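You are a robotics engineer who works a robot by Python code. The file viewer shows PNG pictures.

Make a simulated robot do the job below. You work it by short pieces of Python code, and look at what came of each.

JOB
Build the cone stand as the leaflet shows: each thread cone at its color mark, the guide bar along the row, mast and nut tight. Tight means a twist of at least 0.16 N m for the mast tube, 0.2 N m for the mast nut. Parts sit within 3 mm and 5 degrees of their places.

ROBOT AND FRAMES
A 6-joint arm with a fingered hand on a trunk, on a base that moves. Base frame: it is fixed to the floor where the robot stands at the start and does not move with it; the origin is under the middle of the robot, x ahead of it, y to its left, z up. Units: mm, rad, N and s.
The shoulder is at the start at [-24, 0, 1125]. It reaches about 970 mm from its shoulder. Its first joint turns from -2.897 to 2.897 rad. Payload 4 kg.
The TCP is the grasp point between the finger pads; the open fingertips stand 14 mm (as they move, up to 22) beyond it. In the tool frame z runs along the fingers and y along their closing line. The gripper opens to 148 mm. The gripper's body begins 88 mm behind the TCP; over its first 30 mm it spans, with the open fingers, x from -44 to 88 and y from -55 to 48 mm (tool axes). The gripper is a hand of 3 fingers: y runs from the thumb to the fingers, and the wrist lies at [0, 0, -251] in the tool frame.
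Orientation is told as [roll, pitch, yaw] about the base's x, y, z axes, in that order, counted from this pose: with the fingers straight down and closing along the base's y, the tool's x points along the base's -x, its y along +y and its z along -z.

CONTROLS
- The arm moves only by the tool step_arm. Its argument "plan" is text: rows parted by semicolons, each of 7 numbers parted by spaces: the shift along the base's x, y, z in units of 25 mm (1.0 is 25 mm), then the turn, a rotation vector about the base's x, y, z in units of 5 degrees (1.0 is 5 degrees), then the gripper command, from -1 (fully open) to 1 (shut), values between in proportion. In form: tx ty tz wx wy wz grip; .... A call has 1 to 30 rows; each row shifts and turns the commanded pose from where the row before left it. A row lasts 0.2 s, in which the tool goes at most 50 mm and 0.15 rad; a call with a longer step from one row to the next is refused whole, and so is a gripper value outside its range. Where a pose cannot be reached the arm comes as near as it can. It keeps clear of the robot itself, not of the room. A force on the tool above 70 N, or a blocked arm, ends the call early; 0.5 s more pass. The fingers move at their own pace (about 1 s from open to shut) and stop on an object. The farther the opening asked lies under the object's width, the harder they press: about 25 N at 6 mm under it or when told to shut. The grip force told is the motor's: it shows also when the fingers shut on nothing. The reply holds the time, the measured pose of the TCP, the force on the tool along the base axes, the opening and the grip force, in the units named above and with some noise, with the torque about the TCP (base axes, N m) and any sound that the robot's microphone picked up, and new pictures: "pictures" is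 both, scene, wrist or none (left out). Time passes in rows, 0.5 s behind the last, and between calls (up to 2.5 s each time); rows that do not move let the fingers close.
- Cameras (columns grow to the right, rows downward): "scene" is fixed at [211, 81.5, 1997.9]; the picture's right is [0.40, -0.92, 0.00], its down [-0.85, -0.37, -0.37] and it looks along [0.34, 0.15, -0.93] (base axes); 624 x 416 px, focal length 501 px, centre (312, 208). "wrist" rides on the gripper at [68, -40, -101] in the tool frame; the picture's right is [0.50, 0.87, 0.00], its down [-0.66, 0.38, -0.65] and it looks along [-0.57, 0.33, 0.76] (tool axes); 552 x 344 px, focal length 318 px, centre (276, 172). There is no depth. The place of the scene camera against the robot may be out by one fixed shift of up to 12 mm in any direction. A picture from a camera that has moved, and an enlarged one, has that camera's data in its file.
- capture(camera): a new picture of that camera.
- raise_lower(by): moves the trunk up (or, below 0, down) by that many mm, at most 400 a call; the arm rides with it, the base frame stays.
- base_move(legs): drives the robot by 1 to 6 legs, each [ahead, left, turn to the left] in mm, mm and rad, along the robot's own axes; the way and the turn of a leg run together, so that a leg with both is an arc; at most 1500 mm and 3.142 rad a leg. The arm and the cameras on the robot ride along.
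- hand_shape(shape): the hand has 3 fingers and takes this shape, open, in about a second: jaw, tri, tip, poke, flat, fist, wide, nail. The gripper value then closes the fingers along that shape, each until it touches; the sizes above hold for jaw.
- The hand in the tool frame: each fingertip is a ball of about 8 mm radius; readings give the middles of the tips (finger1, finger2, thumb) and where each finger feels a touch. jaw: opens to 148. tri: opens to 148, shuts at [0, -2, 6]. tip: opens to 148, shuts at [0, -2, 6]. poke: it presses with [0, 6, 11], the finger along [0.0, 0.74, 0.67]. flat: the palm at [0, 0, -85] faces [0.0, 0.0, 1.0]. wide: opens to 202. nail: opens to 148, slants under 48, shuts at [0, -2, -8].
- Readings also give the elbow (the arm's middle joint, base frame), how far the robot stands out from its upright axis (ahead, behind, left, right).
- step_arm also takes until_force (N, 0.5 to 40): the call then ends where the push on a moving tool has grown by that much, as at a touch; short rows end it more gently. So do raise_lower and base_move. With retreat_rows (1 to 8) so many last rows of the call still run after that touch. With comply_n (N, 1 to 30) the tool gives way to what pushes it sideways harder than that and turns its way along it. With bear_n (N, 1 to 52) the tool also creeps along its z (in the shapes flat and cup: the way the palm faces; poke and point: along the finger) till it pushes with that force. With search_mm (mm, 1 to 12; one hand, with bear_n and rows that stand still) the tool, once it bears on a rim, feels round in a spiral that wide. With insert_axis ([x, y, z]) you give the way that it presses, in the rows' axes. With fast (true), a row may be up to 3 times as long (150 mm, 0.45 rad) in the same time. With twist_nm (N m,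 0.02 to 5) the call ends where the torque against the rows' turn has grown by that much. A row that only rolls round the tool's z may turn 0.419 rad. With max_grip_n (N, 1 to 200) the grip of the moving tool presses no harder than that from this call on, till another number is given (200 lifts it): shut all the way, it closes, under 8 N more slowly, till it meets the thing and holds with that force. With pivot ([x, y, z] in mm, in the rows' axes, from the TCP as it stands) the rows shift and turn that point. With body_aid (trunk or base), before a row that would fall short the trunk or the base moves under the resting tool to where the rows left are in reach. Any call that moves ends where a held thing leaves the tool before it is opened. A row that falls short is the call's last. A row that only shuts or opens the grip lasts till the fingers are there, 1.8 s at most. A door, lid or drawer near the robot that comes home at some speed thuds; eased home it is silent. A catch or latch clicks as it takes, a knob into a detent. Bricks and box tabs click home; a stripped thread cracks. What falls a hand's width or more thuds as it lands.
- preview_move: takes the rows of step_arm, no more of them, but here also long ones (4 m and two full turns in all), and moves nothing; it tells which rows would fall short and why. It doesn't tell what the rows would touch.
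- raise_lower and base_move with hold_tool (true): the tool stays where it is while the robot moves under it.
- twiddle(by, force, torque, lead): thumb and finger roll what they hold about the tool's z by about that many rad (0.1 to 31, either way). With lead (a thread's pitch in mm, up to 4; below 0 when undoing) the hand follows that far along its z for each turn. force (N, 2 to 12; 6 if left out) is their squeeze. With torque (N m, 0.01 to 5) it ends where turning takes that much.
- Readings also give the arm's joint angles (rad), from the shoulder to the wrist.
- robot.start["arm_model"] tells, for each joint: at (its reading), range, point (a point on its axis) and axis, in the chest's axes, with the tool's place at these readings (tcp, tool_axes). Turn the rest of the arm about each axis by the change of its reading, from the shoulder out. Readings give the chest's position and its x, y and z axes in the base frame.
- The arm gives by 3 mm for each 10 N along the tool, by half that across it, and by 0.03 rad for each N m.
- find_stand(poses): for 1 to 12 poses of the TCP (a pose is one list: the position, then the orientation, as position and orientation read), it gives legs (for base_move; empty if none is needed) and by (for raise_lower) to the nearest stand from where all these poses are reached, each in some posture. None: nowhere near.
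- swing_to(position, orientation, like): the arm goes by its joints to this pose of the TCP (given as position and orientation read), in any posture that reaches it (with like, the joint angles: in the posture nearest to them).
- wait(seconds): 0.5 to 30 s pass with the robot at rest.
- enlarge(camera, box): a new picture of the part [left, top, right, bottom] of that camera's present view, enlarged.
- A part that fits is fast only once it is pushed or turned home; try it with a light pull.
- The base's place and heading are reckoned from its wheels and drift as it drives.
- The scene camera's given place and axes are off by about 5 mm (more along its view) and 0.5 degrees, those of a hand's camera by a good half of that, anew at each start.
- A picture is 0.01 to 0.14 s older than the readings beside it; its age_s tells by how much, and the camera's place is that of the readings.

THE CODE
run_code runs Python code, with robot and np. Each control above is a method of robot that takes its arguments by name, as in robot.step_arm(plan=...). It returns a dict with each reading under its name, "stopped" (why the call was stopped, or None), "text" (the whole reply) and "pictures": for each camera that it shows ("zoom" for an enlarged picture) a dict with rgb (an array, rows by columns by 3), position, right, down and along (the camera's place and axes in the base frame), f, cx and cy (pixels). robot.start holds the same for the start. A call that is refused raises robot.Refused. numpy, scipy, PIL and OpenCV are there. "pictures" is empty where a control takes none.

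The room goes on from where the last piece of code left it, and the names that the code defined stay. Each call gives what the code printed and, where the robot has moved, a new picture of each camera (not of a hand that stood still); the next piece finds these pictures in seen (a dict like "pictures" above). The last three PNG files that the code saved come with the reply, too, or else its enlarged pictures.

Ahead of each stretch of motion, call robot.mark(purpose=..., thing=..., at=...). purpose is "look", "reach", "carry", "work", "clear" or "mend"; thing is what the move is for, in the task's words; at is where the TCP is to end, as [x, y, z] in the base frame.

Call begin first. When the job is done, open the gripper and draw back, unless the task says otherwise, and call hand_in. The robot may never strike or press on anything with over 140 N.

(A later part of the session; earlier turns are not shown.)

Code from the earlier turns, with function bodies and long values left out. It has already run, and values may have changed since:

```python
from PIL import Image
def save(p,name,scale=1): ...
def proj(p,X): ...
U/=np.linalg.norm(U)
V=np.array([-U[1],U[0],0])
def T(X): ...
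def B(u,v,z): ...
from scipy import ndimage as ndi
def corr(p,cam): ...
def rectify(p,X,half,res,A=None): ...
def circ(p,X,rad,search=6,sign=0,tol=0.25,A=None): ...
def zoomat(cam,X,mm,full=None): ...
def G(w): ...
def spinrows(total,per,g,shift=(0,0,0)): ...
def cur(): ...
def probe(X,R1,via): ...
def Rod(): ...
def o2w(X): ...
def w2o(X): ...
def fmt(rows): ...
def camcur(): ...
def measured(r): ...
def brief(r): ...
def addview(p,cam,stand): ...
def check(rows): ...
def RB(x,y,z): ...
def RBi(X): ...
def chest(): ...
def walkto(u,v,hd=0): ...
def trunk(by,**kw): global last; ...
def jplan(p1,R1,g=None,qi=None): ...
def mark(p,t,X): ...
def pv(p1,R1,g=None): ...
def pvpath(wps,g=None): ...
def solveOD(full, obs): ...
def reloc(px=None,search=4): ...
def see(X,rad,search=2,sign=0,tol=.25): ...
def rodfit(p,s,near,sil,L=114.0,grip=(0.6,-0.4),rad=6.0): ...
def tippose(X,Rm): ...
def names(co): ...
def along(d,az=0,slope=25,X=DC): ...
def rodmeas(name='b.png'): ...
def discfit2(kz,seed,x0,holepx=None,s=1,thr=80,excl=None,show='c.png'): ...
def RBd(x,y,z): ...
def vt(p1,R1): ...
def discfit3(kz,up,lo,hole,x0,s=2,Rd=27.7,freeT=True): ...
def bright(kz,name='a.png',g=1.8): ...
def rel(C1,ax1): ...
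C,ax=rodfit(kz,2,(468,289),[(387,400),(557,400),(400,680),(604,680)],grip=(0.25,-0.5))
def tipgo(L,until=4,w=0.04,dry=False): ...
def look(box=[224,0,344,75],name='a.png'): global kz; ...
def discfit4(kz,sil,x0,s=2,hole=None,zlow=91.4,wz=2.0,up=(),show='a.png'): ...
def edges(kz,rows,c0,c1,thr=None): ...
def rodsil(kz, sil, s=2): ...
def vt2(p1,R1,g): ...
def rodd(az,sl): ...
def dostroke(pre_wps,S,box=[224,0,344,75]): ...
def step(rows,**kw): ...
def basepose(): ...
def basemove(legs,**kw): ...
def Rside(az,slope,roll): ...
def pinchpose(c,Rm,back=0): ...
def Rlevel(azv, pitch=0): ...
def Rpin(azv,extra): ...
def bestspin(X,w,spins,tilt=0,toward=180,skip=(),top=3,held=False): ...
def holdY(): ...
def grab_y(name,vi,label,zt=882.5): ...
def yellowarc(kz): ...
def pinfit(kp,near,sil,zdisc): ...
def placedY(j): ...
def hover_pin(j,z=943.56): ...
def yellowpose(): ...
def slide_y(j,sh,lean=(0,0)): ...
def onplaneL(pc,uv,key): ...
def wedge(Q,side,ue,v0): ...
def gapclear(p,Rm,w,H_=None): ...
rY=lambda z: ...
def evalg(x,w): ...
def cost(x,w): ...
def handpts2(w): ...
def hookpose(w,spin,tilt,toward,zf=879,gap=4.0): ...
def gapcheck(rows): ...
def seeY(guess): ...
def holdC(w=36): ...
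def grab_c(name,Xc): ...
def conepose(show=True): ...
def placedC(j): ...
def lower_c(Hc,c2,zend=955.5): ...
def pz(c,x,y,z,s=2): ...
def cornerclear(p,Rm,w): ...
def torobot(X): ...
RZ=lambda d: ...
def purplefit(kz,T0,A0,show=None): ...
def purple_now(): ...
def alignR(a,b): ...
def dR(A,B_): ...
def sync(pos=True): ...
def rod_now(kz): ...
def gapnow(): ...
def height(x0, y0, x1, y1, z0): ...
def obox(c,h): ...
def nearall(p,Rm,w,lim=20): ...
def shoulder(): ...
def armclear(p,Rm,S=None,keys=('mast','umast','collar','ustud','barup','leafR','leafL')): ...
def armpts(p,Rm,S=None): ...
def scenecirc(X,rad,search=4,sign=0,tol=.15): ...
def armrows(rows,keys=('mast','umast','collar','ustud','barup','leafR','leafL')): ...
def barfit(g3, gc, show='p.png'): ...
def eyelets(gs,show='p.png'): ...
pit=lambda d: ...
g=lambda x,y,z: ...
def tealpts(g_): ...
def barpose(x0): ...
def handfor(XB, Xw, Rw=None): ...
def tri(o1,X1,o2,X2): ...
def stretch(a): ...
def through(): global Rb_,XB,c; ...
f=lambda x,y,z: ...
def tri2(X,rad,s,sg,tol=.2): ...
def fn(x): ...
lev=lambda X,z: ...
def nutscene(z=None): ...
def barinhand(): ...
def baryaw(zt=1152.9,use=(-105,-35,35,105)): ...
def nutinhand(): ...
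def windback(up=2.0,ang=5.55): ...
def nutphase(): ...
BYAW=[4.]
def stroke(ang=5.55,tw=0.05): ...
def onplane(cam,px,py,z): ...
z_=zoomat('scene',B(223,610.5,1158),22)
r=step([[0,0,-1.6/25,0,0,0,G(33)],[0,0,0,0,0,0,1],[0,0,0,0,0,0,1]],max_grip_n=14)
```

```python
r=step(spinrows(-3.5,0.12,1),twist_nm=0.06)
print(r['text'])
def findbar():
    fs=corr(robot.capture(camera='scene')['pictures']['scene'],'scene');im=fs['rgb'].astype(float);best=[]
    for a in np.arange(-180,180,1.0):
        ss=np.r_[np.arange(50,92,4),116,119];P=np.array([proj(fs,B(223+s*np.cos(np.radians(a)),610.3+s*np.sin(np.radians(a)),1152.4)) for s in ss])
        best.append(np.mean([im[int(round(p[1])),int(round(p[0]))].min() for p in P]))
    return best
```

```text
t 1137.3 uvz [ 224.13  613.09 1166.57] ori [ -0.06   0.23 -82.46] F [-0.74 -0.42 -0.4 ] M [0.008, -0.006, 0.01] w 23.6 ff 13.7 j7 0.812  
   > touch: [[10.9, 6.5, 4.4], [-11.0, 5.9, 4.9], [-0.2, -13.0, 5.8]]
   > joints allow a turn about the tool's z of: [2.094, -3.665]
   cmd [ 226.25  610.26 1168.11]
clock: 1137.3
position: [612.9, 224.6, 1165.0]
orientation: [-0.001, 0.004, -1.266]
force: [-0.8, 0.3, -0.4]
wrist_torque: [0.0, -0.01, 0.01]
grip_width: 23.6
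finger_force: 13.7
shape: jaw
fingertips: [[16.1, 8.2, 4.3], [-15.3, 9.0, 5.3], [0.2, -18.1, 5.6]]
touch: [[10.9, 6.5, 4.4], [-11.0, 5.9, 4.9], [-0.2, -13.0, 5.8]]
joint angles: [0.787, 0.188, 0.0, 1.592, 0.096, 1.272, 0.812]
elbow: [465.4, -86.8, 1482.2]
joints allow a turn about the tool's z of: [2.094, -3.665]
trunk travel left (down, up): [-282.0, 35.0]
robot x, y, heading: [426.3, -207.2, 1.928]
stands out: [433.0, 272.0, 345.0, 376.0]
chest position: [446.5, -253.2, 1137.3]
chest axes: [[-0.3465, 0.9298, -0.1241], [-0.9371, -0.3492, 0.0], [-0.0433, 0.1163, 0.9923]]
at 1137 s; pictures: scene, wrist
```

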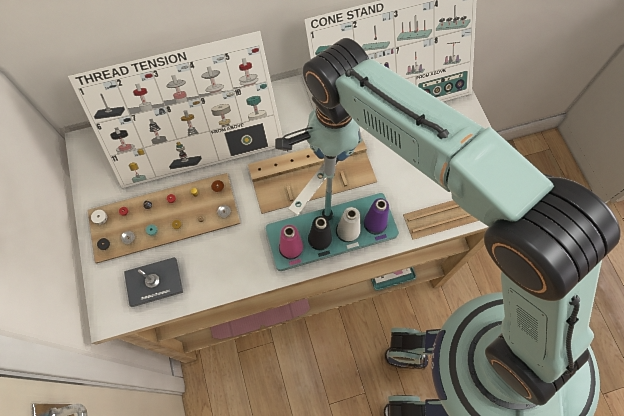

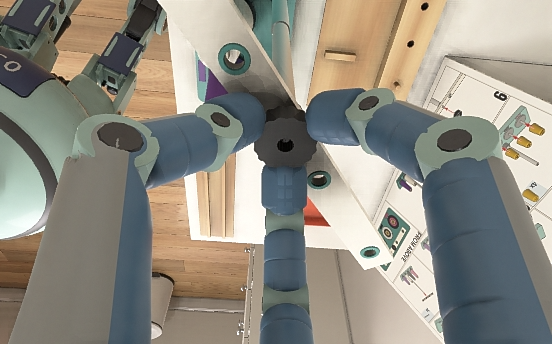

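```python
import shutil,os,glob
shutil.copy('a.png','prev.png')
BYAW[0]=-121.1-200.5+360
N_=nutinhand();Bc=barinhand()
A0=np.array(Image.open('prev.png'));A1=np.array(Image.open('a.png'))
def br(a): return np.clip(a.astype(float)*3.2,0,255).astype(np.uint8)
c0=br(A0[180:280,225:335]);c1=br(A1[180:280,225:335])
Image.fromarray(np.hstack([c0,c1])).resize((220*5,500),Image.BICUBIC).save('b.png')
baryaw()
print([f for f in sorted(glob.glob('*.png')) if 'zoom' not in f and 'scene' not in f and 'wrist' not in f][:80])
```

```text
nut hole in tool [ 0.38 -0.3   1.  ] 3.368 0.051
eyelets [-35, 35, 105] bar centre in tool [-0.42 -0.76 13.95]
bar yaw 39.2 centre 223.89 610.59 scale 0.9995 [-105.  -35.]
['a.png', 'b.png', 'c.png', 'm.png', 'p.png', 'prev.png', 'z.png']
at 1137 s; pictures: a.png, b.png, p.png
```

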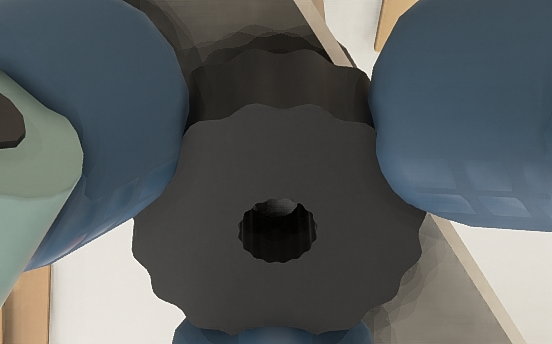

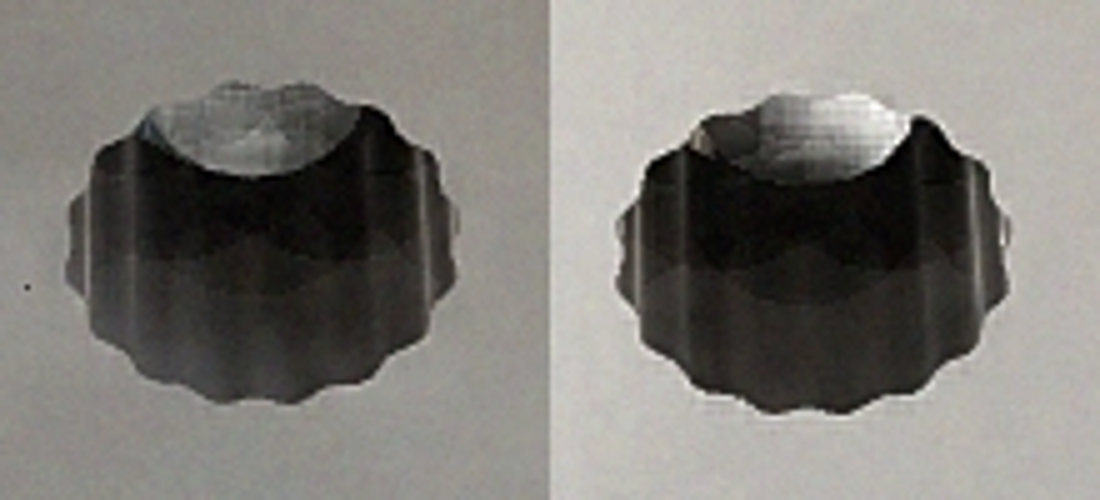

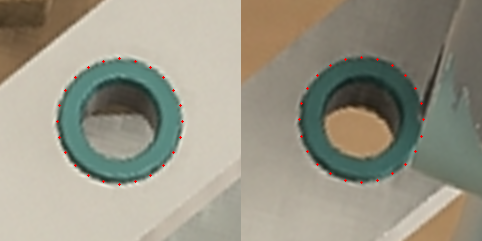

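```python
fl=sorted(glob.glob('*.png'));print(len(fl),fl[:60]);print(os.getcwd())
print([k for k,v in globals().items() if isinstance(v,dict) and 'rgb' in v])
```

```text
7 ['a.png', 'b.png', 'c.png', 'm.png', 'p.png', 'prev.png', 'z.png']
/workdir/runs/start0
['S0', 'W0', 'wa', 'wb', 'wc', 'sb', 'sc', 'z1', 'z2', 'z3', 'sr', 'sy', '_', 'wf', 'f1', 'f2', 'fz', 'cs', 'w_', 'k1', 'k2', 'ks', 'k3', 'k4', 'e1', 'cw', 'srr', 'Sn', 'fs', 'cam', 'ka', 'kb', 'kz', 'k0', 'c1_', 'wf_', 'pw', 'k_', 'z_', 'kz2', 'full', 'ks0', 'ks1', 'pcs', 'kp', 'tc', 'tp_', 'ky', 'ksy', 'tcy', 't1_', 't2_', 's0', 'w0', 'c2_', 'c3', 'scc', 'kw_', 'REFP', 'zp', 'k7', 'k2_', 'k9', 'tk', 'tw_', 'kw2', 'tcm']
at 1137 s; pictures: none, as the robot has not moved
```

```python
za=robot.enlarge(camera='scene',box=[380,20,484,90])['pictures']['zoom'];save(za,'a.png',2)
zb=robot.enlarge(camera='scene',box=[308,170,353,200])['pictures']['zoom'];save(zb,'b.png',1)
ims=[]
for k in ['z1','z2','z3','fz','ka','kb']:
    im=Image.fromarray(globals()[k]['rgb']).resize((416,277));ims.append(np.array(im))
Image.fromarray(np.vstack([np.hstack(ims[:3]),np.hstack(ims[3:])])).save('c.png')
```

```text
at 1137 s; pictures: a.png, b.png, c.png
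```

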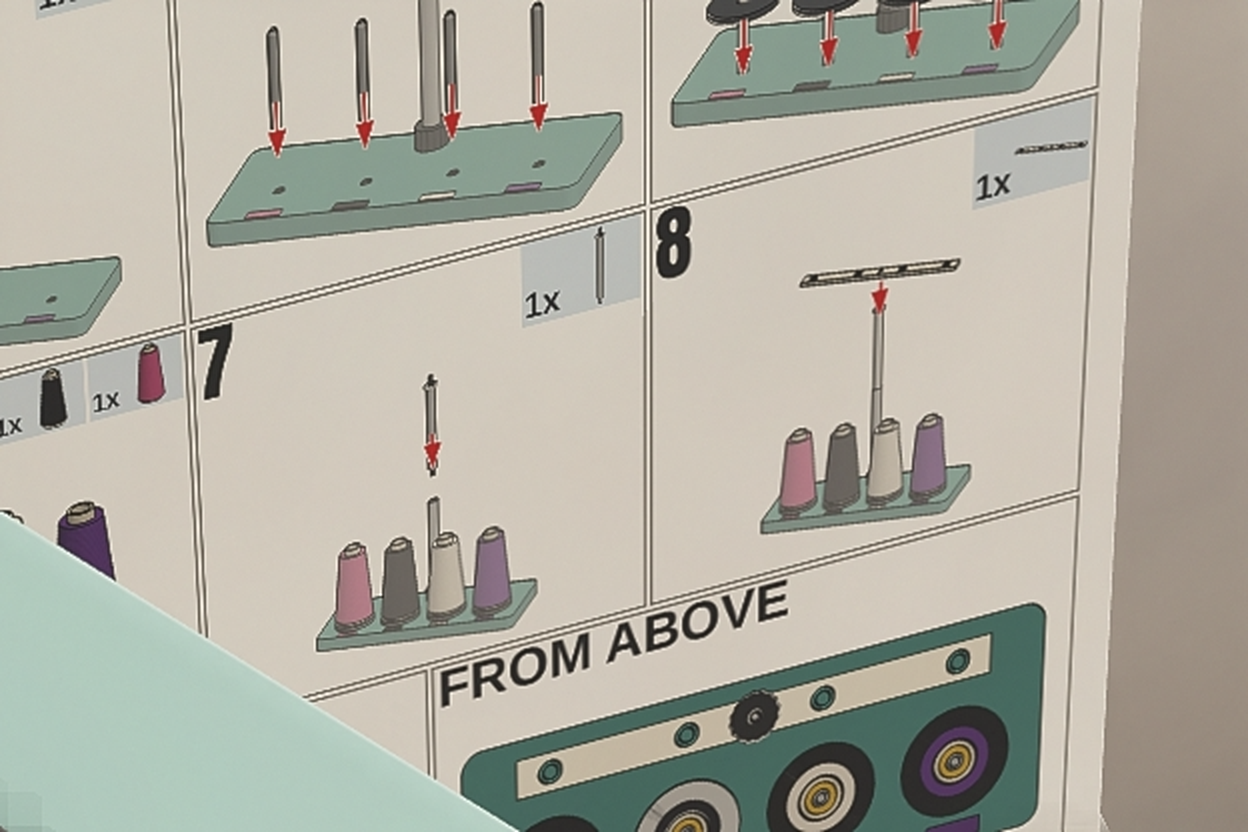

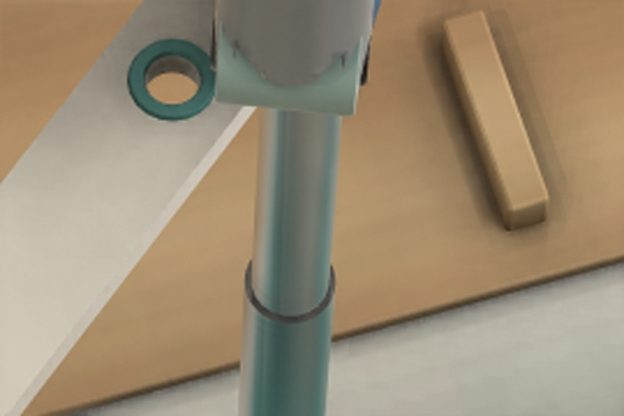

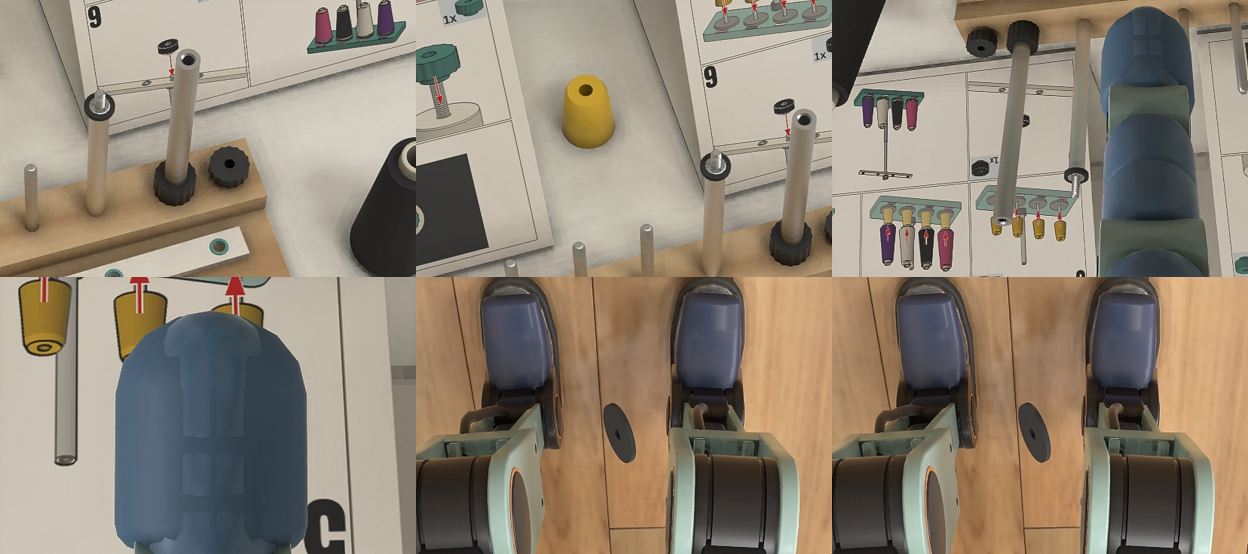

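```python
mark('work','guide bar',cur()[0])
r=step(spinrows(-np.radians(33),0.12,1),twist_nm=0.06)
BYAW[0]-=33;baryaw();N_=nutinhand();Bc=barinhand()
```

```text
t 1138.6 uvz [ 223.44  611.59 1166.46] ori [  -0.06    0.11 -115.23] F [-0.05  0.56  0.3 ] M [0.008, -0.006, 0.04] w 23.6 ff 14.6 j7 1.388  
   > touch: [[11.6, 6.5, 5.3], [-10.6, 6.0, 4.5], [-0.1, -12.9, 5.3]]
   > joints allow a turn about the tool's z of: [1.571, -4.363]
   cmd [ 226.25  610.26 1168.11]
too few eyelets [[-105.    118.2   599.74]]
nut hole in tool [ 0.53 -0.4   1.  ] 3.361 0.052
eyelets [-35, 35, 105] bar centre in tool [-0.18 -0.81 13.55]
at 1139 s; pictures: scene, wrist, p.png, a.png
```

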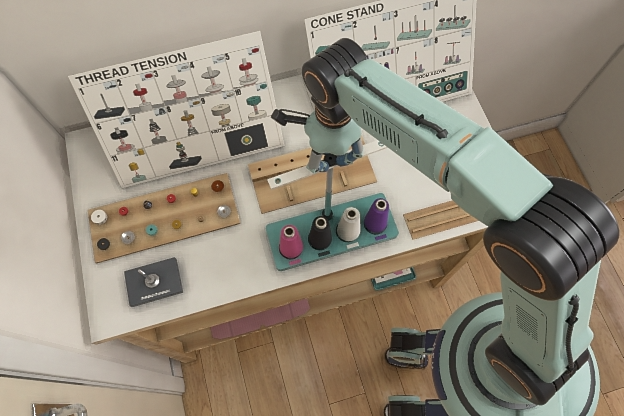

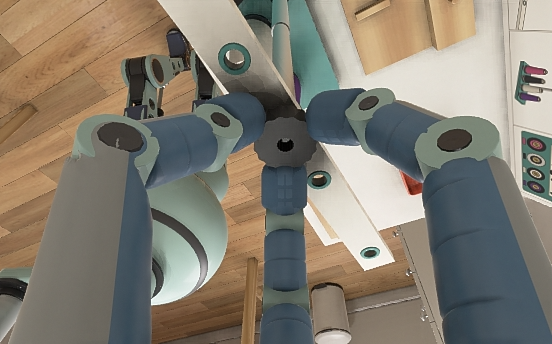

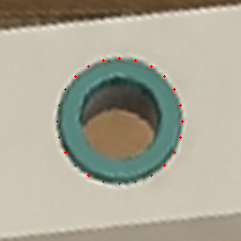

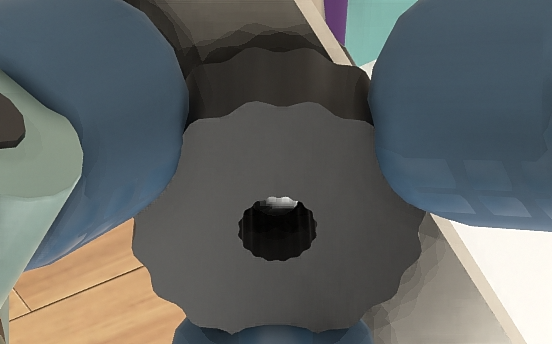

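```python
mark('work','upper mast',cur()[0]+np.array([0,0,-2.0]))
r=step([[0,0,0,0,0,0,1]]+[[0,0,-0.6/25,0,0,0,1]]*14,max_grip_n=30,until_force=22)
print(r['text'])
baryaw();N_=nutinhand();Bc=barinhand()
```

```text
t 1141.7 uvz [ 224.73  612.33 1166.19] ori [   0.      0.29 -115.12] F [ 0.47 -0.53 13.5 ] M [-0.037, -0.06, -0.01] w 24.1 ff 25.6 j7 1.386  
   > touch: [[11.1, 5.8, 5.1], [-10.2, 6.0, 6.5], [0.6, -13.2, 4.3]]
   > joints allow a turn about the tool's z of: [1.571, -4.363]
   cmd [ 226.25  610.26 1159.71]
clock: 1141.7
position: [612.3, 222.3, 1165.1]
orientation: [0.0, 0.005, -1.836]
force: [-0.1, -0.7, 13.5]
wrist_torque: [-0.07, -0.01, -0.01]
grip_width: 24.1
finger_force: 25.6
shape: jaw
fingertips: [[14.9, 8.5, 4.7], [-14.7, 7.9, 4.8], [0.1, -17.1, 3.6]]
touch: [[11.1, 5.8, 5.1], [-10.2, 6.0, 6.5], [0.6, -13.2, 4.3]]
joint angles: [0.784, 0.19, 0.0, 1.595, 0.093, 1.265, 1.386]
elbow: [466.5, -86.1, 1477.9]
joints allow a turn about the tool's z of: [1.571, -4.363]
trunk travel left (down, up): [-282.0, 35.0]
robot x, y, heading: [426.3, -207.2, 1.928]
stands out: [445.0, 273.0, 346.0, 379.0]
chest position: [446.0, -255.4, 1137.3]
chest axes: [[-0.3465, 0.9299, -0.1234], [-0.9371, -0.3492, -0.0005], [-0.0436, 0.1154, 0.9924]]
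too few eyelets [[-105.    118.68  604.1 ]]
nut hole in tool [-0.31  0.32  1.  ] 3.404 0.06
eyelets [35, 105] bar centre in tool [-0.27 -0.84 12.54]
at 1142 s; pictures: scene, wrist, p.png, a.png
```

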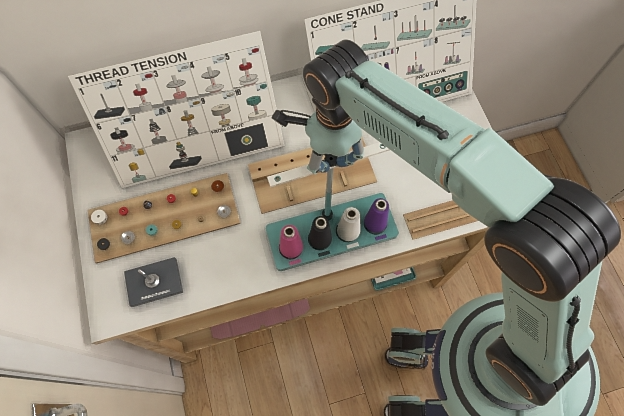

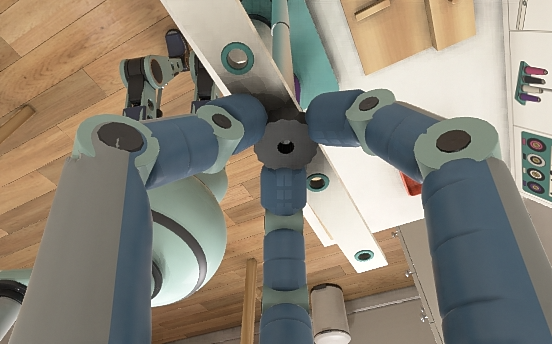

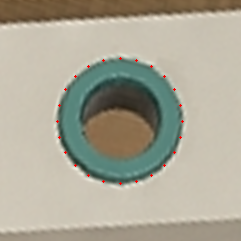

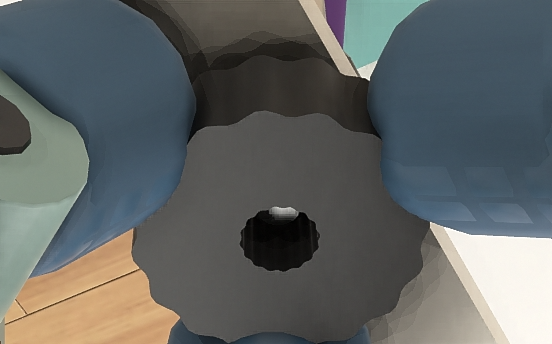

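```python
r=step([[0,0,-0.6/25,0,0,0,1]]*12,until_force=11)
print(r['text'])
baryaw();N_=nutinhand();Bc=barinhand()
```

```text
t 1144.1 uvz [ 223.96  611.91 1166.07] ori [  -0.06    0.17 -115.12] F [0.77 0.14 3.5 ] M [0.033, 0.024, 0.0] w 24.1 ff 24.9 j7 1.384 STOP stopped in row 9: the force on the tool changed by as much as was asked; the commanded pose now lies on the row's line, as far along as the tool got
   > touch: [[11.3, 5.8, 4.2], [-10.7, 5.7, 5.2], [0.1, -13.1, 3.7]]
   > joints allow a turn about the tool's z of: [1.571, -4.363]
   cmd [ 226.25  610.26 1159.71]
clock: 1144.1
position: [611.6, 223.2, 1164.9]
orientation: [-0.001, 0.003, -1.836]
force: [0.6, -0.5, 3.5]
wrist_torque: [0.04, -0.01, 0.0]
grip_width: 24.1
finger_force: 24.9
shape: jaw
fingertips: [[14.8, 7.8, 5.1], [-14.7, 7.9, 4.8], [0.1, -17.1, 3.6]]
touch: [[11.3, 5.8, 4.2], [-10.7, 5.7, 5.2], [0.1, -13.1, 3.7]]
joint angles: [0.785, 0.19, 0.0, 1.592, 0.094, 1.269, 1.384]
elbow: [463.0, -86.8, 1479.8]
joints allow a turn about the tool's z of: [1.571, -4.363]
trunk travel left (down, up): [-282.0, 35.0]
robot x, y, heading: [426.3, -207.2, 1.928]
stands out: [446.0, 273.0, 346.0, 379.0]
chest position: [446.1, -255.1, 1137.1]
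chest axes: [[-0.3464, 0.9299, -0.1239], [-0.9371, -0.3492, -0.0004], [-0.0436, 0.116, 0.9923]]
stopped in row 9: the force on the tool changed by as much as was asked; the commanded pose now lies on the row's line, as far along as the tool got
too few eyelets [[-105.    118.27  603.99]]
nut hole in tool [-0.11  0.17  1.  ] 3.398 0.059
eyelets [35, 105] bar centre in tool [ 0.14 -1.2  12.13]
at 1144 s; pictures: scene, wrist, p.png, a.png
```

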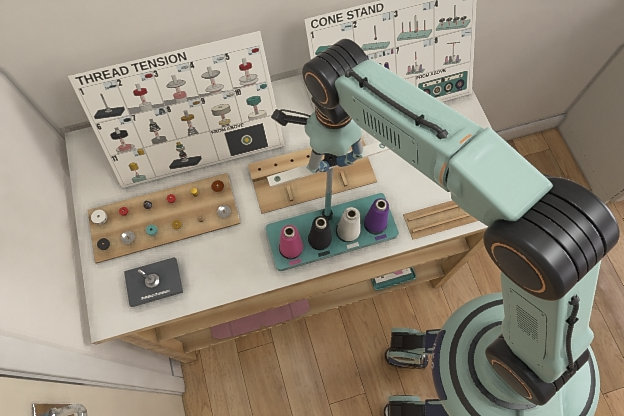

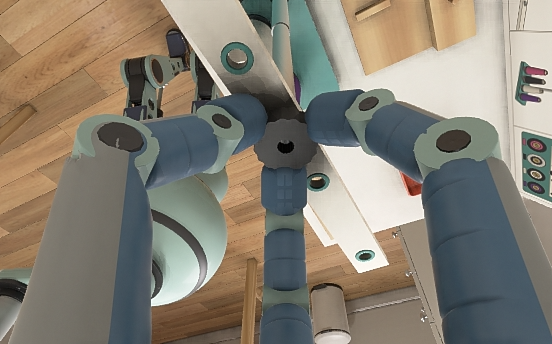

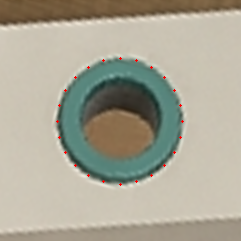

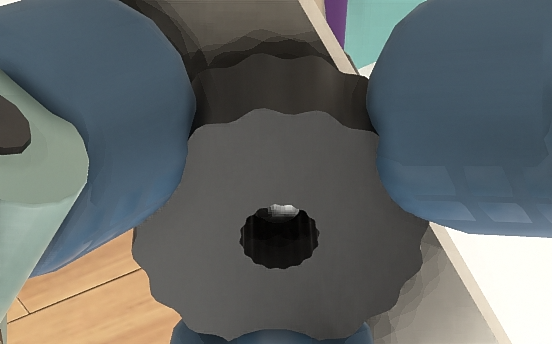

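```python
sync()
def studpic():
    ims=[robot.enlarge(camera='wrist',box=[268,137,304,160])['pictures']['zoom']['rgb'].astype(float) for i in range(6)]
    return np.mean(ims,0)
def yaw1():
    a=np.radians(BYAW[0]);Xw=B(223.3-105*np.cos(a),610.6-105*np.sin(a),1152.9);zp=corr(zoomat('scene',Xw,22),'scene');im,n=rectify(zp,Xw,22,0.2);g_=im.astype(float)
    m=(g_[...,1]-g_[...,0]>22)&(g_[...,1]>=g_[...,2]-4)&(g_[...,1]<150);lab,k=ndi.label(ndi.binary_fill_holes(ndi.binary_closing(m,iterations=2)))
    cand=[i+1 for i in range(k) if 1800<(lab==i+1).sum()<3800]
    if not cand: print('no eyelet');return
    cy,cx=ndi.center_of_mass(lab==cand[0]);Xg=Xw+U*(cx-n)*0.2-V*(cy-n)*0.2
    Xs,rad,e,dbg=circ(zp,Xg,6.05,1.5,1,.08);t=T(Xs);BYAW[0]=np.degrees(np.arctan2(610.6-t[1],223.3-t[0]));print('eyelet',t.round(2),round(rad,3),'yaw',round(BYAW[0],2))
BYAW[0]=3.6;yaw1();SP0=studpic()
mark('work','mast nut',cur()[0])
r=step(spinrows(-0.1,0.025,1),twist_nm=0.22)
print(r['text'][:200]);yaw1();SP1=studpic()
Image.fromarray(np.clip(np.hstack([SP0,SP1])*2.2,0,255).astype(np.uint8)).save('b.png')
```

```text
eyelet [ 118.27  603.99 1152.9 ] 6.044 yaw 3.6
t 1145.1 uvz [ 224.9   613.13 1165.77] ori [  -0.06    0.23 -120.62] F [ 0.01 -0.92  5.1 ] M [0.003, -0.028, 0.03] w 24.1 ff 24.8 j7 1.48  
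   > touch: [[10.9, 6.1, 4.9], [-11.5, 6.7, 5.2], [0.1, -13.3, 3.9]]
   > joints allow a turn about the tool's z of: [1.396, -4.363]
   cmd [ 223.96  611.91 1166.07]
clock: 1145.1
position: [613.0, 223.0, 1164.5]
orientation: [-0.001, 0.004, -1.932]
force: [-0.7, -0.6, 5.1]
wrist_torque: [-0.02, -0.02, 0.03]
grip_width: 24.1
finger_force: 24.8
shape: jaw
fingertip
eyelet [ 118.3   607.67 1152.9 ] 6.039 yaw 1.6
at 1145 s; pictures: scene, wrist, b.png
```

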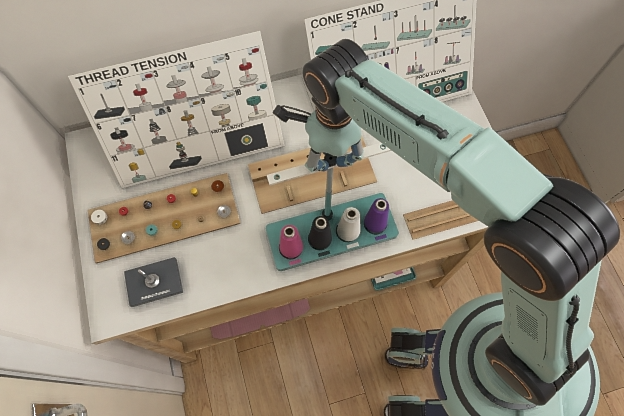

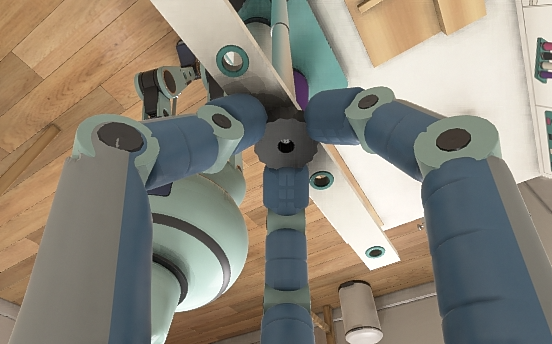

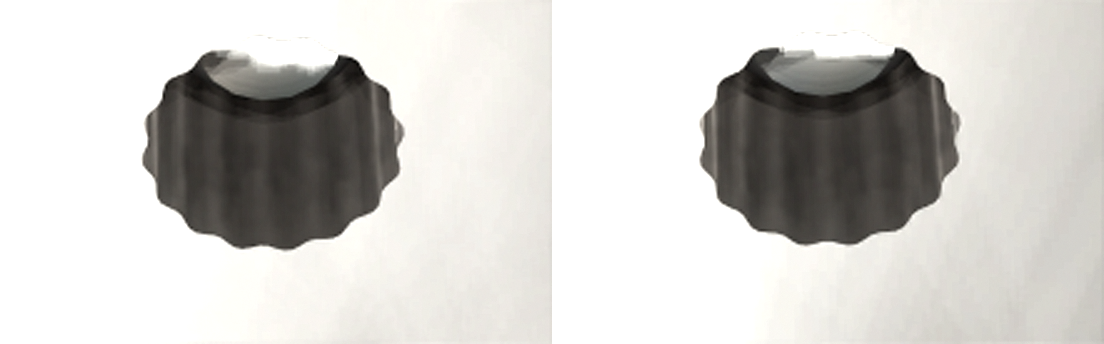

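```python
r=step(spinrows(-0.12,0.03,1)+[[0,0,0,0,0,0,1]]*3,twist_nm=0.22)
print(r['text'][:260]);yaw1();SP2=studpic()
Image.fromarray(np.clip(np.hstack([SP1,SP2])*1.6,0,255).astype(np.uint8)).save('b.png')
```

```text
t 1146.5 uvz [ 223.19  612.21 1165.41] ori [   0.      0.46 -127.61] F [ 0.01 -0.14  5.5 ] M [-0.004, -0.036, 0.05] w 23.9 ff 24.9 j7 1.604  
   > mean force: [-0.41, -0.31, 5.35]
   > touch: [[11.1, 5.4, 5.6], [-10.9, 6.0, 5.1], [0.1, -12.9, 3.4]]
   > joints allow a turn about the tool's z of: [1.396, -4.538]
   cmd [ 223.96  611.91 1166.07]
clock: 1146.5
position: [610.7, 223.6, 1164.9]
orientation: [0.0, 0.008, -2.054]
force: [-0.1, -0.1, 5.5]
mean force: [-0.41, -0.31, 5.35]
wrist_torque: [-0.03, -0.02, 0.05]
grip_width: 23.9
finger_force: 24.9
shape: jaw
fingertips: [[14.9, 8.1, 4.5], [-15.4, 
eyelet [ 118.34  622.97 1152.9 ] 6.041 yaw -6.72
at 1147 s; pictures: scene, wrist, b.png
```

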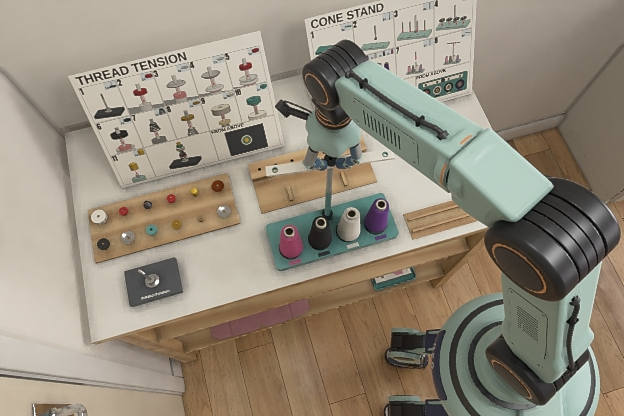

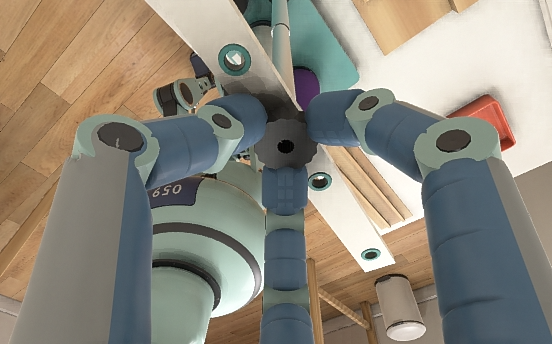

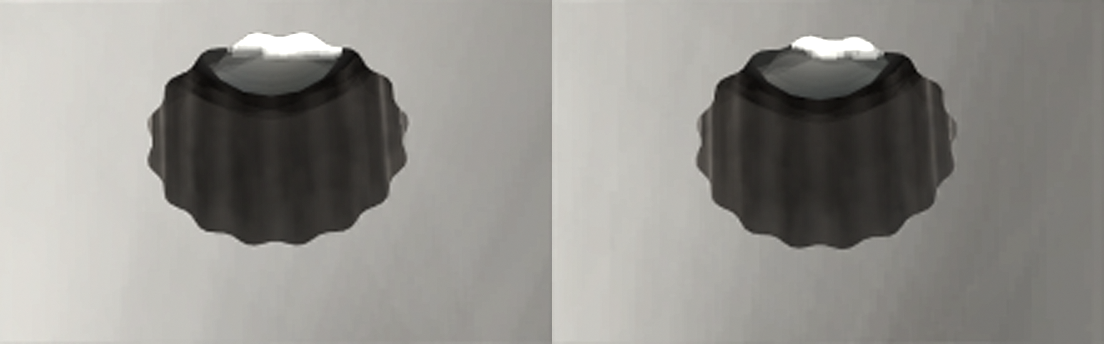

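```python
P0=np.array(Image.open('prev.png')).astype(float)
def crop(S): return S[20:130,180:370].mean(2)
ims=[]
for S in (SP0,SP1,SP2):
    c=crop(S);c=np.clip((np.log(c+3)-np.log(8))/(np.log(70)-np.log(8)),0,1)*255
    ims.append(np.array(Image.fromarray(c.astype(np.uint8)).resize((190*3,330),Image.BICUBIC)))
Image.fromarray(np.vstack(ims)).save('b.png')
N_=nutinhand()
A1=np.array(Image.open('a.png'))
c0=br(P0[180:290,225:335]);c1=np.clip(A1[180:290,225:335]*2.5,0,255).astype(np.uint8)
Image.fromarray(np.hstack([c0,c1])).resize((220*5,550),Image.BICUBIC).save('c.png')
```

```text
nut hole in tool [-0.07  0.19  1.  ] 3.396 0.054
at 1147 s; pictures: b.png, a.png, c.png
```

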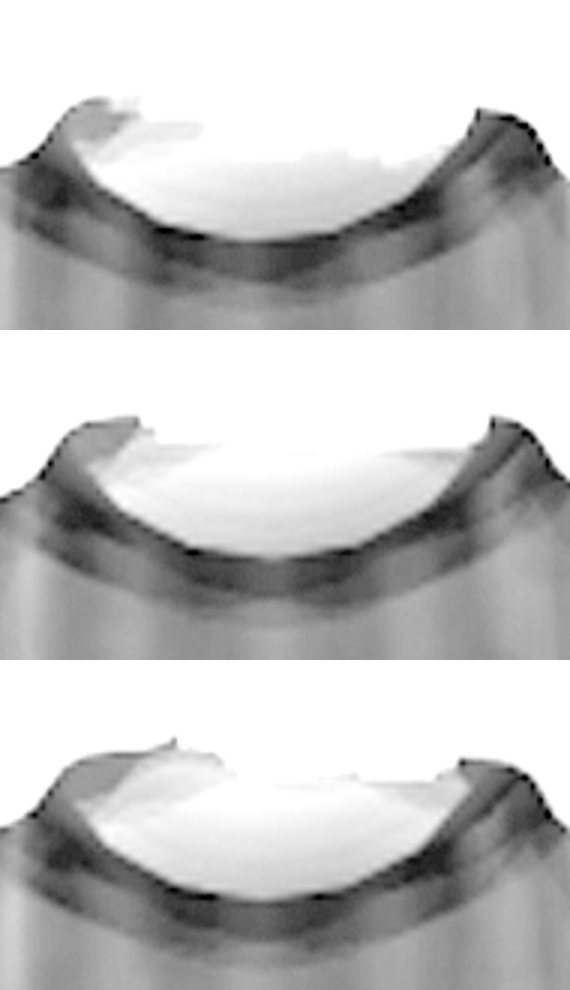

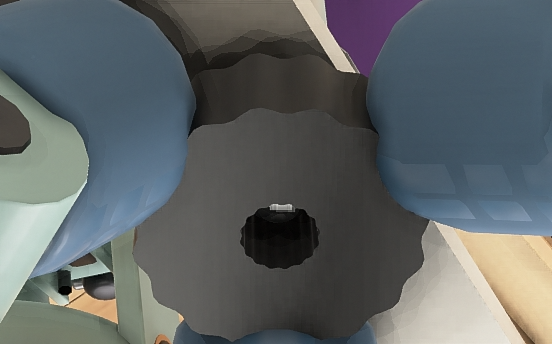

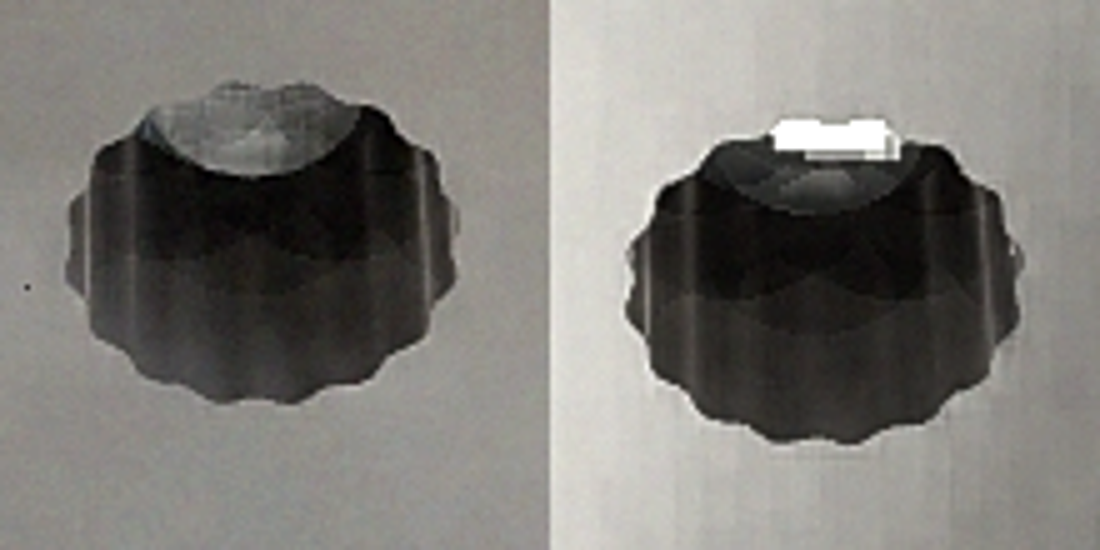

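```python
mark('mend','upper mast',cur()[0]+np.array([0,0,4.0]))
J0=robot.enlarge(camera='scene',box=[308,170,353,200])['pictures']['zoom']['rgb']
r=step([[0,0,0.6/25,0,0,0,1]]*13,until_force=12)
print(r['text'][:260]);yaw1()
J1=robot.enlarge(camera='scene',box=[308,170,353,200])['pictures']['zoom']['rgb']
Image.fromarray(np.hstack([J0,J1])).save('b.png')
```

```text
t 1149.5 uvz [ 223.1   612.28 1168.63] ori [   0.      0.4  -127.67] F [ 0.09  0.58 -5.7 ] M [-0.013, -0.015, -0.04] w 23.8 ff 25.3 j7 1.606  
   > touch: [[10.9, 7.1, 5.0], [-11.0, 5.3, 5.3], [0.1, -13.1, 4.8]]
   > joints allow a turn about the tool's z of: [1.396, -4.538]
   cmd [ 223.96  611.91 1173.87]
clock: 1149.5
position: [610.6, 223.5, 1168.2]
orientation: [0.0, 0.007, -2.055]
force: [0.5, 0.3, -5.7]
wrist_torque: [-0.02, 0.0, -0.04]
grip_width: 23.8
finger_force: 25.3
shape: jaw
fingertips: [[14.6, 9.3, 4.2], [-15.4, 7.9, 4.8], [-0.1, -18.2, 5.1]]
touc
eyelet [ 118.51  628.3  1152.9 ] 6.036 yaw -9.59
at 1150 s; pictures: scene, wrist, b.png
```

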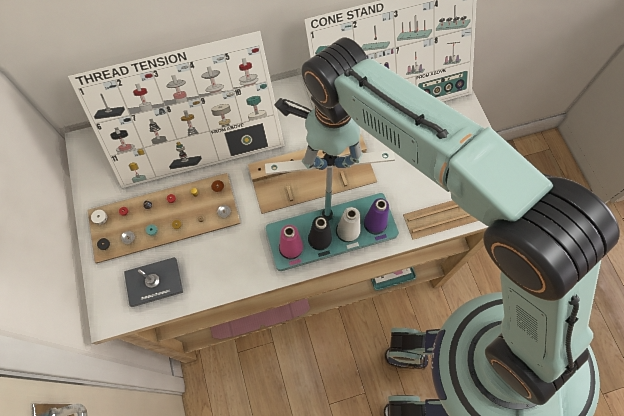

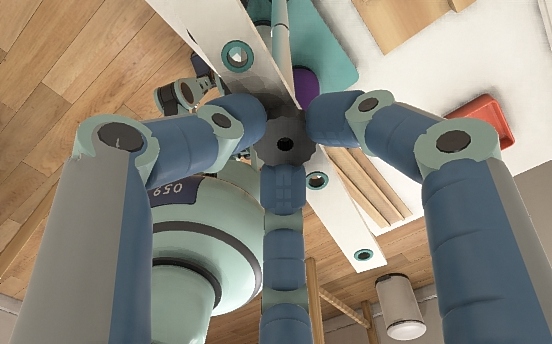

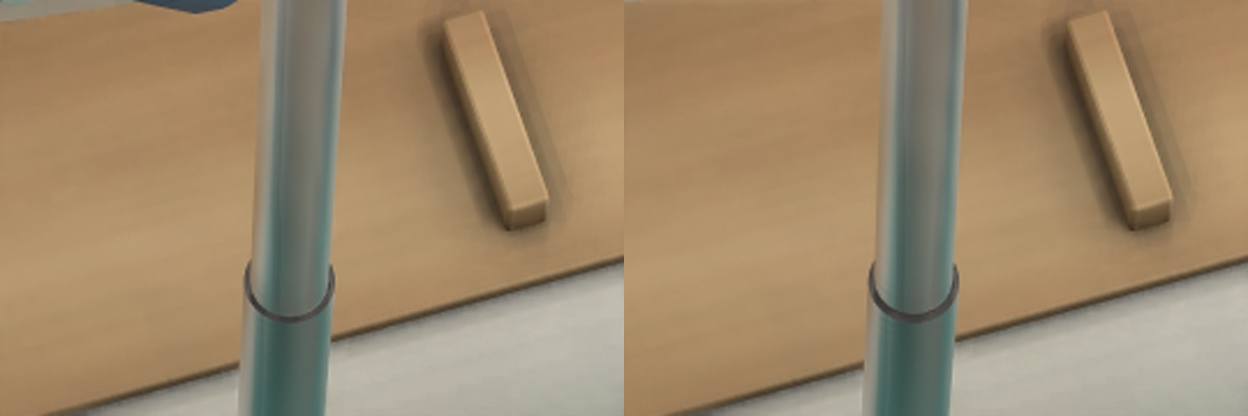

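```python
SP3=studpic()
from scipy.optimize import least_squares
def studedge(S):
    g=np.log(S.mean(2)+3);g=ndi.gaussian_filter(g,1.0);pts=[]
    for x in range(205,350):
        col=g[60:112,x];d=-(np.gradient(col));i=np.argmax(d[8:])+8
        if 9<i<len(d)-2 and d[i]>0.04:
            a,b,c=d[i-1:i+2];pts.append((x,60+i+0.5*(a-c)/(a-2*b+c)))
    return np.array(pts)
import matplotlib
matplotlib.use('Agg')
import matplotlib.pyplot as plt
fig,ax=plt.subplots(4,1,figsize=(10,9))
for k,S in enumerate((SP0,SP1,SP2,SP3)):
    P=studedge(S);x0=P[np.argmax(ndi.gaussian_filter1d(P[:,1],10)),0];m=abs(P[:,0]-x0)<55;P=P[m]
    f=lambda q:q[1]+q[3]*np.sqrt(np.maximum(1-((P[:,0]-q[0])/q[2])**2,0))-P[:,1]
    q=least_squares(f,[x0,35,78,62],loss='soft_l1',f_scale=.5).x;print(q.round(1))
    ax[k].plot(np.degrees(np.arcsin((P[:,0]-q[0])/q[2])),-f(q),'.-');ax[k].set_ylim(-1.5,1.5);ax[k].set_xlim(-50,50);ax[k].grid()
fig.savefig('b.png')
```

```text
Traceback (most recent call last):
  File "code362", line 10, in <module>
    import matplotlib
ModuleNotFoundError: No module named 'matplotlib'
at 1150 s; pictures: 4970_zoom.png, 4971_zoom.png, 4972_zoom.png
```

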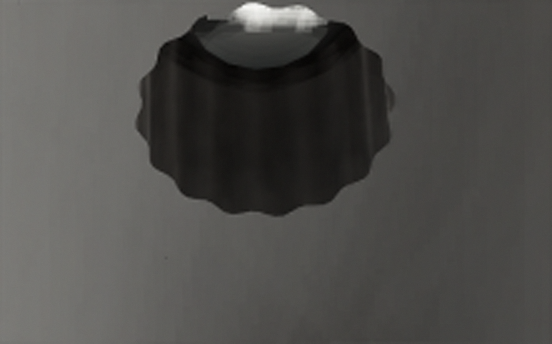

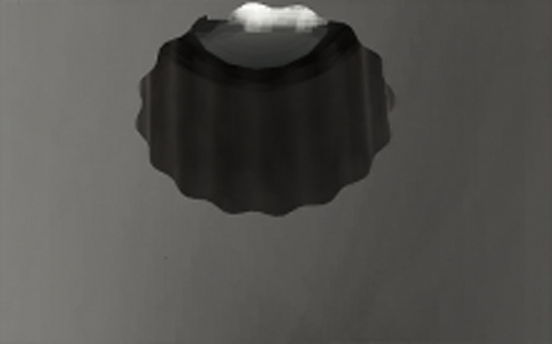

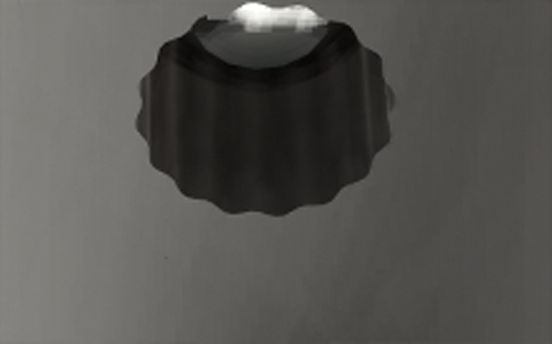

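```python
from PIL import ImageDraw
def studedge(S):
    g=ndi.gaussian_filter(np.log(S.mean(2)+3),1.0)
    G_=S.mean(2);rows=np.where((ndi.gaussian_filter(G_,2)[:,265:290].mean(1)<0.6*np.median(G_[300:330])))[0];yb=rows.max();pts=[]
    for x in range(200,355):
        y0=yb-185;col=g[max(y0,0):yb-135,x];d=-(np.gradient(col));i=np.argmax(d[8:])+8
        if 9<i<len(d)-2 and d[i]>0.04:
            a,b,c=d[i-1:i+2];pts.append((x,max(y0,0)+i+0.5*(a-c)/(a-2*b+c)))
    return np.array(pts),yb
def phaseplot(Ss):
    im=Image.new('RGB',(1000,200*len(Ss)),'white');d=ImageDraw.Draw(im)
    for k,S in enumerate(Ss):
        P,yb=studedge(S);x0=P[np.argmax(ndi.gaussian_filter1d(P[:,1],10)),0];P=P[abs(P[:,0]-x0)<54]
        f=lambda q:q[1]+65*np.sqrt(np.maximum(1-((P[:,0]-q[0])/82)**2,0))-P[:,1]
        q=least_squares(f,[x0,P[:,1].max()-65],loss='soft_l1',f_scale=.5).x;a=np.degrees(np.arcsin((P[:,0]-q[0])/82));res=-f(q);res=res-np.polyval(np.polyfit(a,np.clip(res,-2,2),2),a);res=np.clip(res,-1.5,1.5)
        amp={n:np.mean(res*np.exp(1j*np.radians(a)*n))*2 for n in (12,14,16,18,20,24,28)}
        print(k,q.round(1),yb,{n:(round(abs(v),2),round(np.degrees(np.angle(v))/n,1)) for n,v in amp.items()})
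        d.line([(500+10*x,200*k+100-60*y) for x,y in zip(a,res)],fill='black');d.line([(500,200*k),(500,200*k+200)],fill='red')
    im.save('b.png')
phaseplot((SP0,SP1,SP2,SP3))
```

```text
0 [266.   33.8] 247 {12: (np.float64(0.29), np.float64(9.0)), 14: (np.float64(0.12), np.float64(4.1)), 16: (np.float64(0.35), np.float64(-2.4)), 18: (np.float64(0.51), np.float64(-2.6)), 20: (np.float64(0.29), np.float64(-2.4)), 24: (np.float64(0.23), np.float64(5.6)), 28: (np.float64(0.07), np.float64(6.0))}
1 [270.3  29.5] 241 {12: (np.float64(0.19), np.float64(14.5)), 14: (np.float64(0.03), np.float64(12.6)), 16: (np.float64(0.25), np.float64(-0.1)), 18: (np.float64(0.4), np.float64(0.3)), 20: (np.float64(0.26), np.float64(1.0)), 24: (np.float64(0.23), np.float64(7.3)), 28: (np.float64(0.06), np.float64(6.1))}
2 [267.6  33.3] 244 {12: (np.float64(0.18), np.float64(12.1)), 14: (np.float64(0.03), np.float64(4.2)), 16: (np.float64(0.37), np.float64(-1.0)), 18: (np.float64(0.58), np.float64(-0.8)), 20: (np.float64(0.44), np.float64(-0.4)), 24: (np.float64(0.05), np.float64(5.6)), 28: (np.float64(0.05), np.float64(0.5))}
3 [258.7   2.6] 213 {12: (np.float64(0.27), np.float64(9.6)), 14: (np.float64(0.08), np.float64(4.1)), 16: (np.float64(0.38), np.float64(-2.8)), 18: (np.float64(0.61), np.float64(-2.8)), 20: (np.float64(0.49), np.float64(-2.5)), 24: (np.float64(0.03), np.float64(-0.7)), 28: (np.float64(0.13), np.float64(0.2))}
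at 1150 s; pictures: b.png
```

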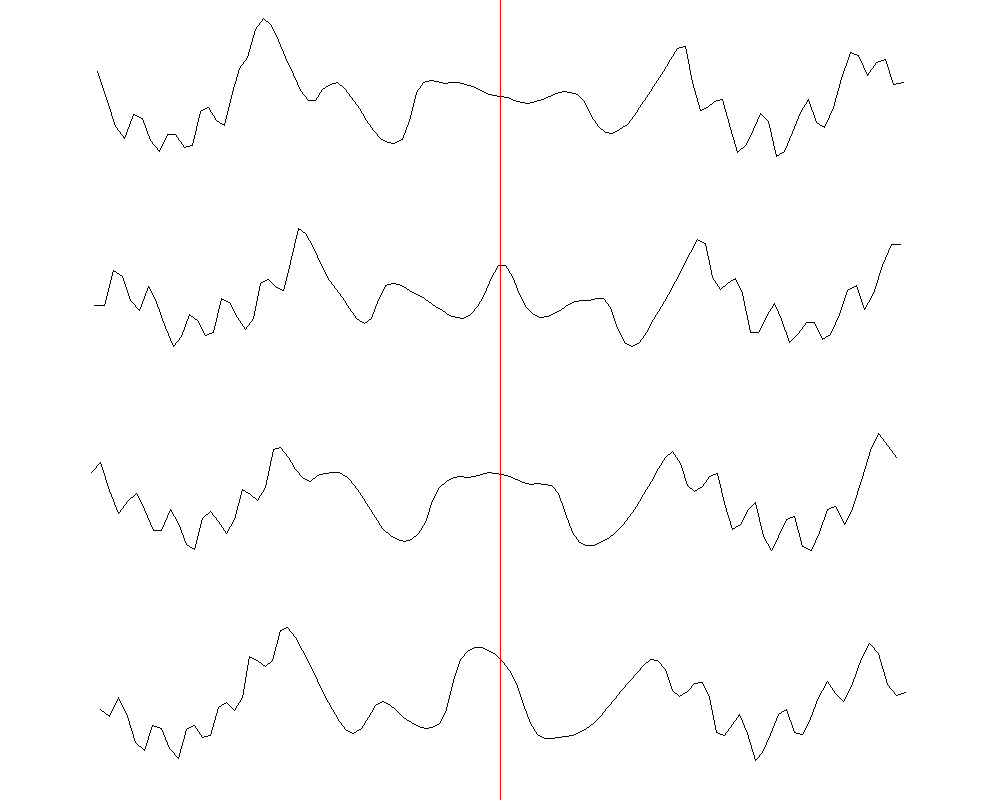

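```python
def knobpic():
    return np.mean([robot.enlarge(camera='scene',box=[318,205,339,219])['pictures']['zoom']['rgb'].astype(float) for i in range(4)],0)
K0=knobpic()
mark('work','mast nut',cur()[0]+np.array([0,0,-8.0]))
r=step([[0,0,0,0,0,0,1]]*10,bear_n=35,max_grip_n=40)
print(r['text'][:420]);yaw1();SP4=studpic()
```

```text
t 1151.7 uvz [ 224.    612.06 1165.37] ori [  -0.4     0.8  -127.78] F [-0.36 -2.3  35.5 ] M [-0.224, 0.122, -0.02] w 25.6 ff 24.6 j7 1.599  
   > mean force: [-1.0, -0.51, 24.87]
   > touch: [[10.9, 6.7, 4.4], [-11.0, 6.3, 7.2], [-0.9, -14.3, 6.8]]
   > joints allow a turn about the tool's z of: [1.396, -4.538]
   cmd [ 223.85  612.03 1165.37]
clock: 1151.7
position: [611.5, 223.2, 1164.9]
orientation: [-0.007, 0.014, -2.057]
force: [-2.0, -1.2, 35.5]
mean force: [-1.0, -0.51, 24.87]
wrist_torque: [-0.05, 0.25, -0.02]
grip_width: 25.6
finger_force: 24.6
shape: jaw
fingertips: [[14.6, 9.3, 4.2], [-14.4, 8.0, 4.2], [0.5, -17.2, 4.5]]
touch: [[10.9, 6.7, 4.4], [-11.0, 6.3, 7.2], [-0.9, -14.3, 6.8]]
joint angles: [0.787, 0.188, 0.0, 1.6, 0.099, 1.25, 1.599]
el
eyelet [ 118.85  626.26 1152.9 ] 6.038 yaw -8.53
at 1152 s; pictures: scene, wrist, 4985_zoom.png, 4986_zoom.png, 4987_zoom.png
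```

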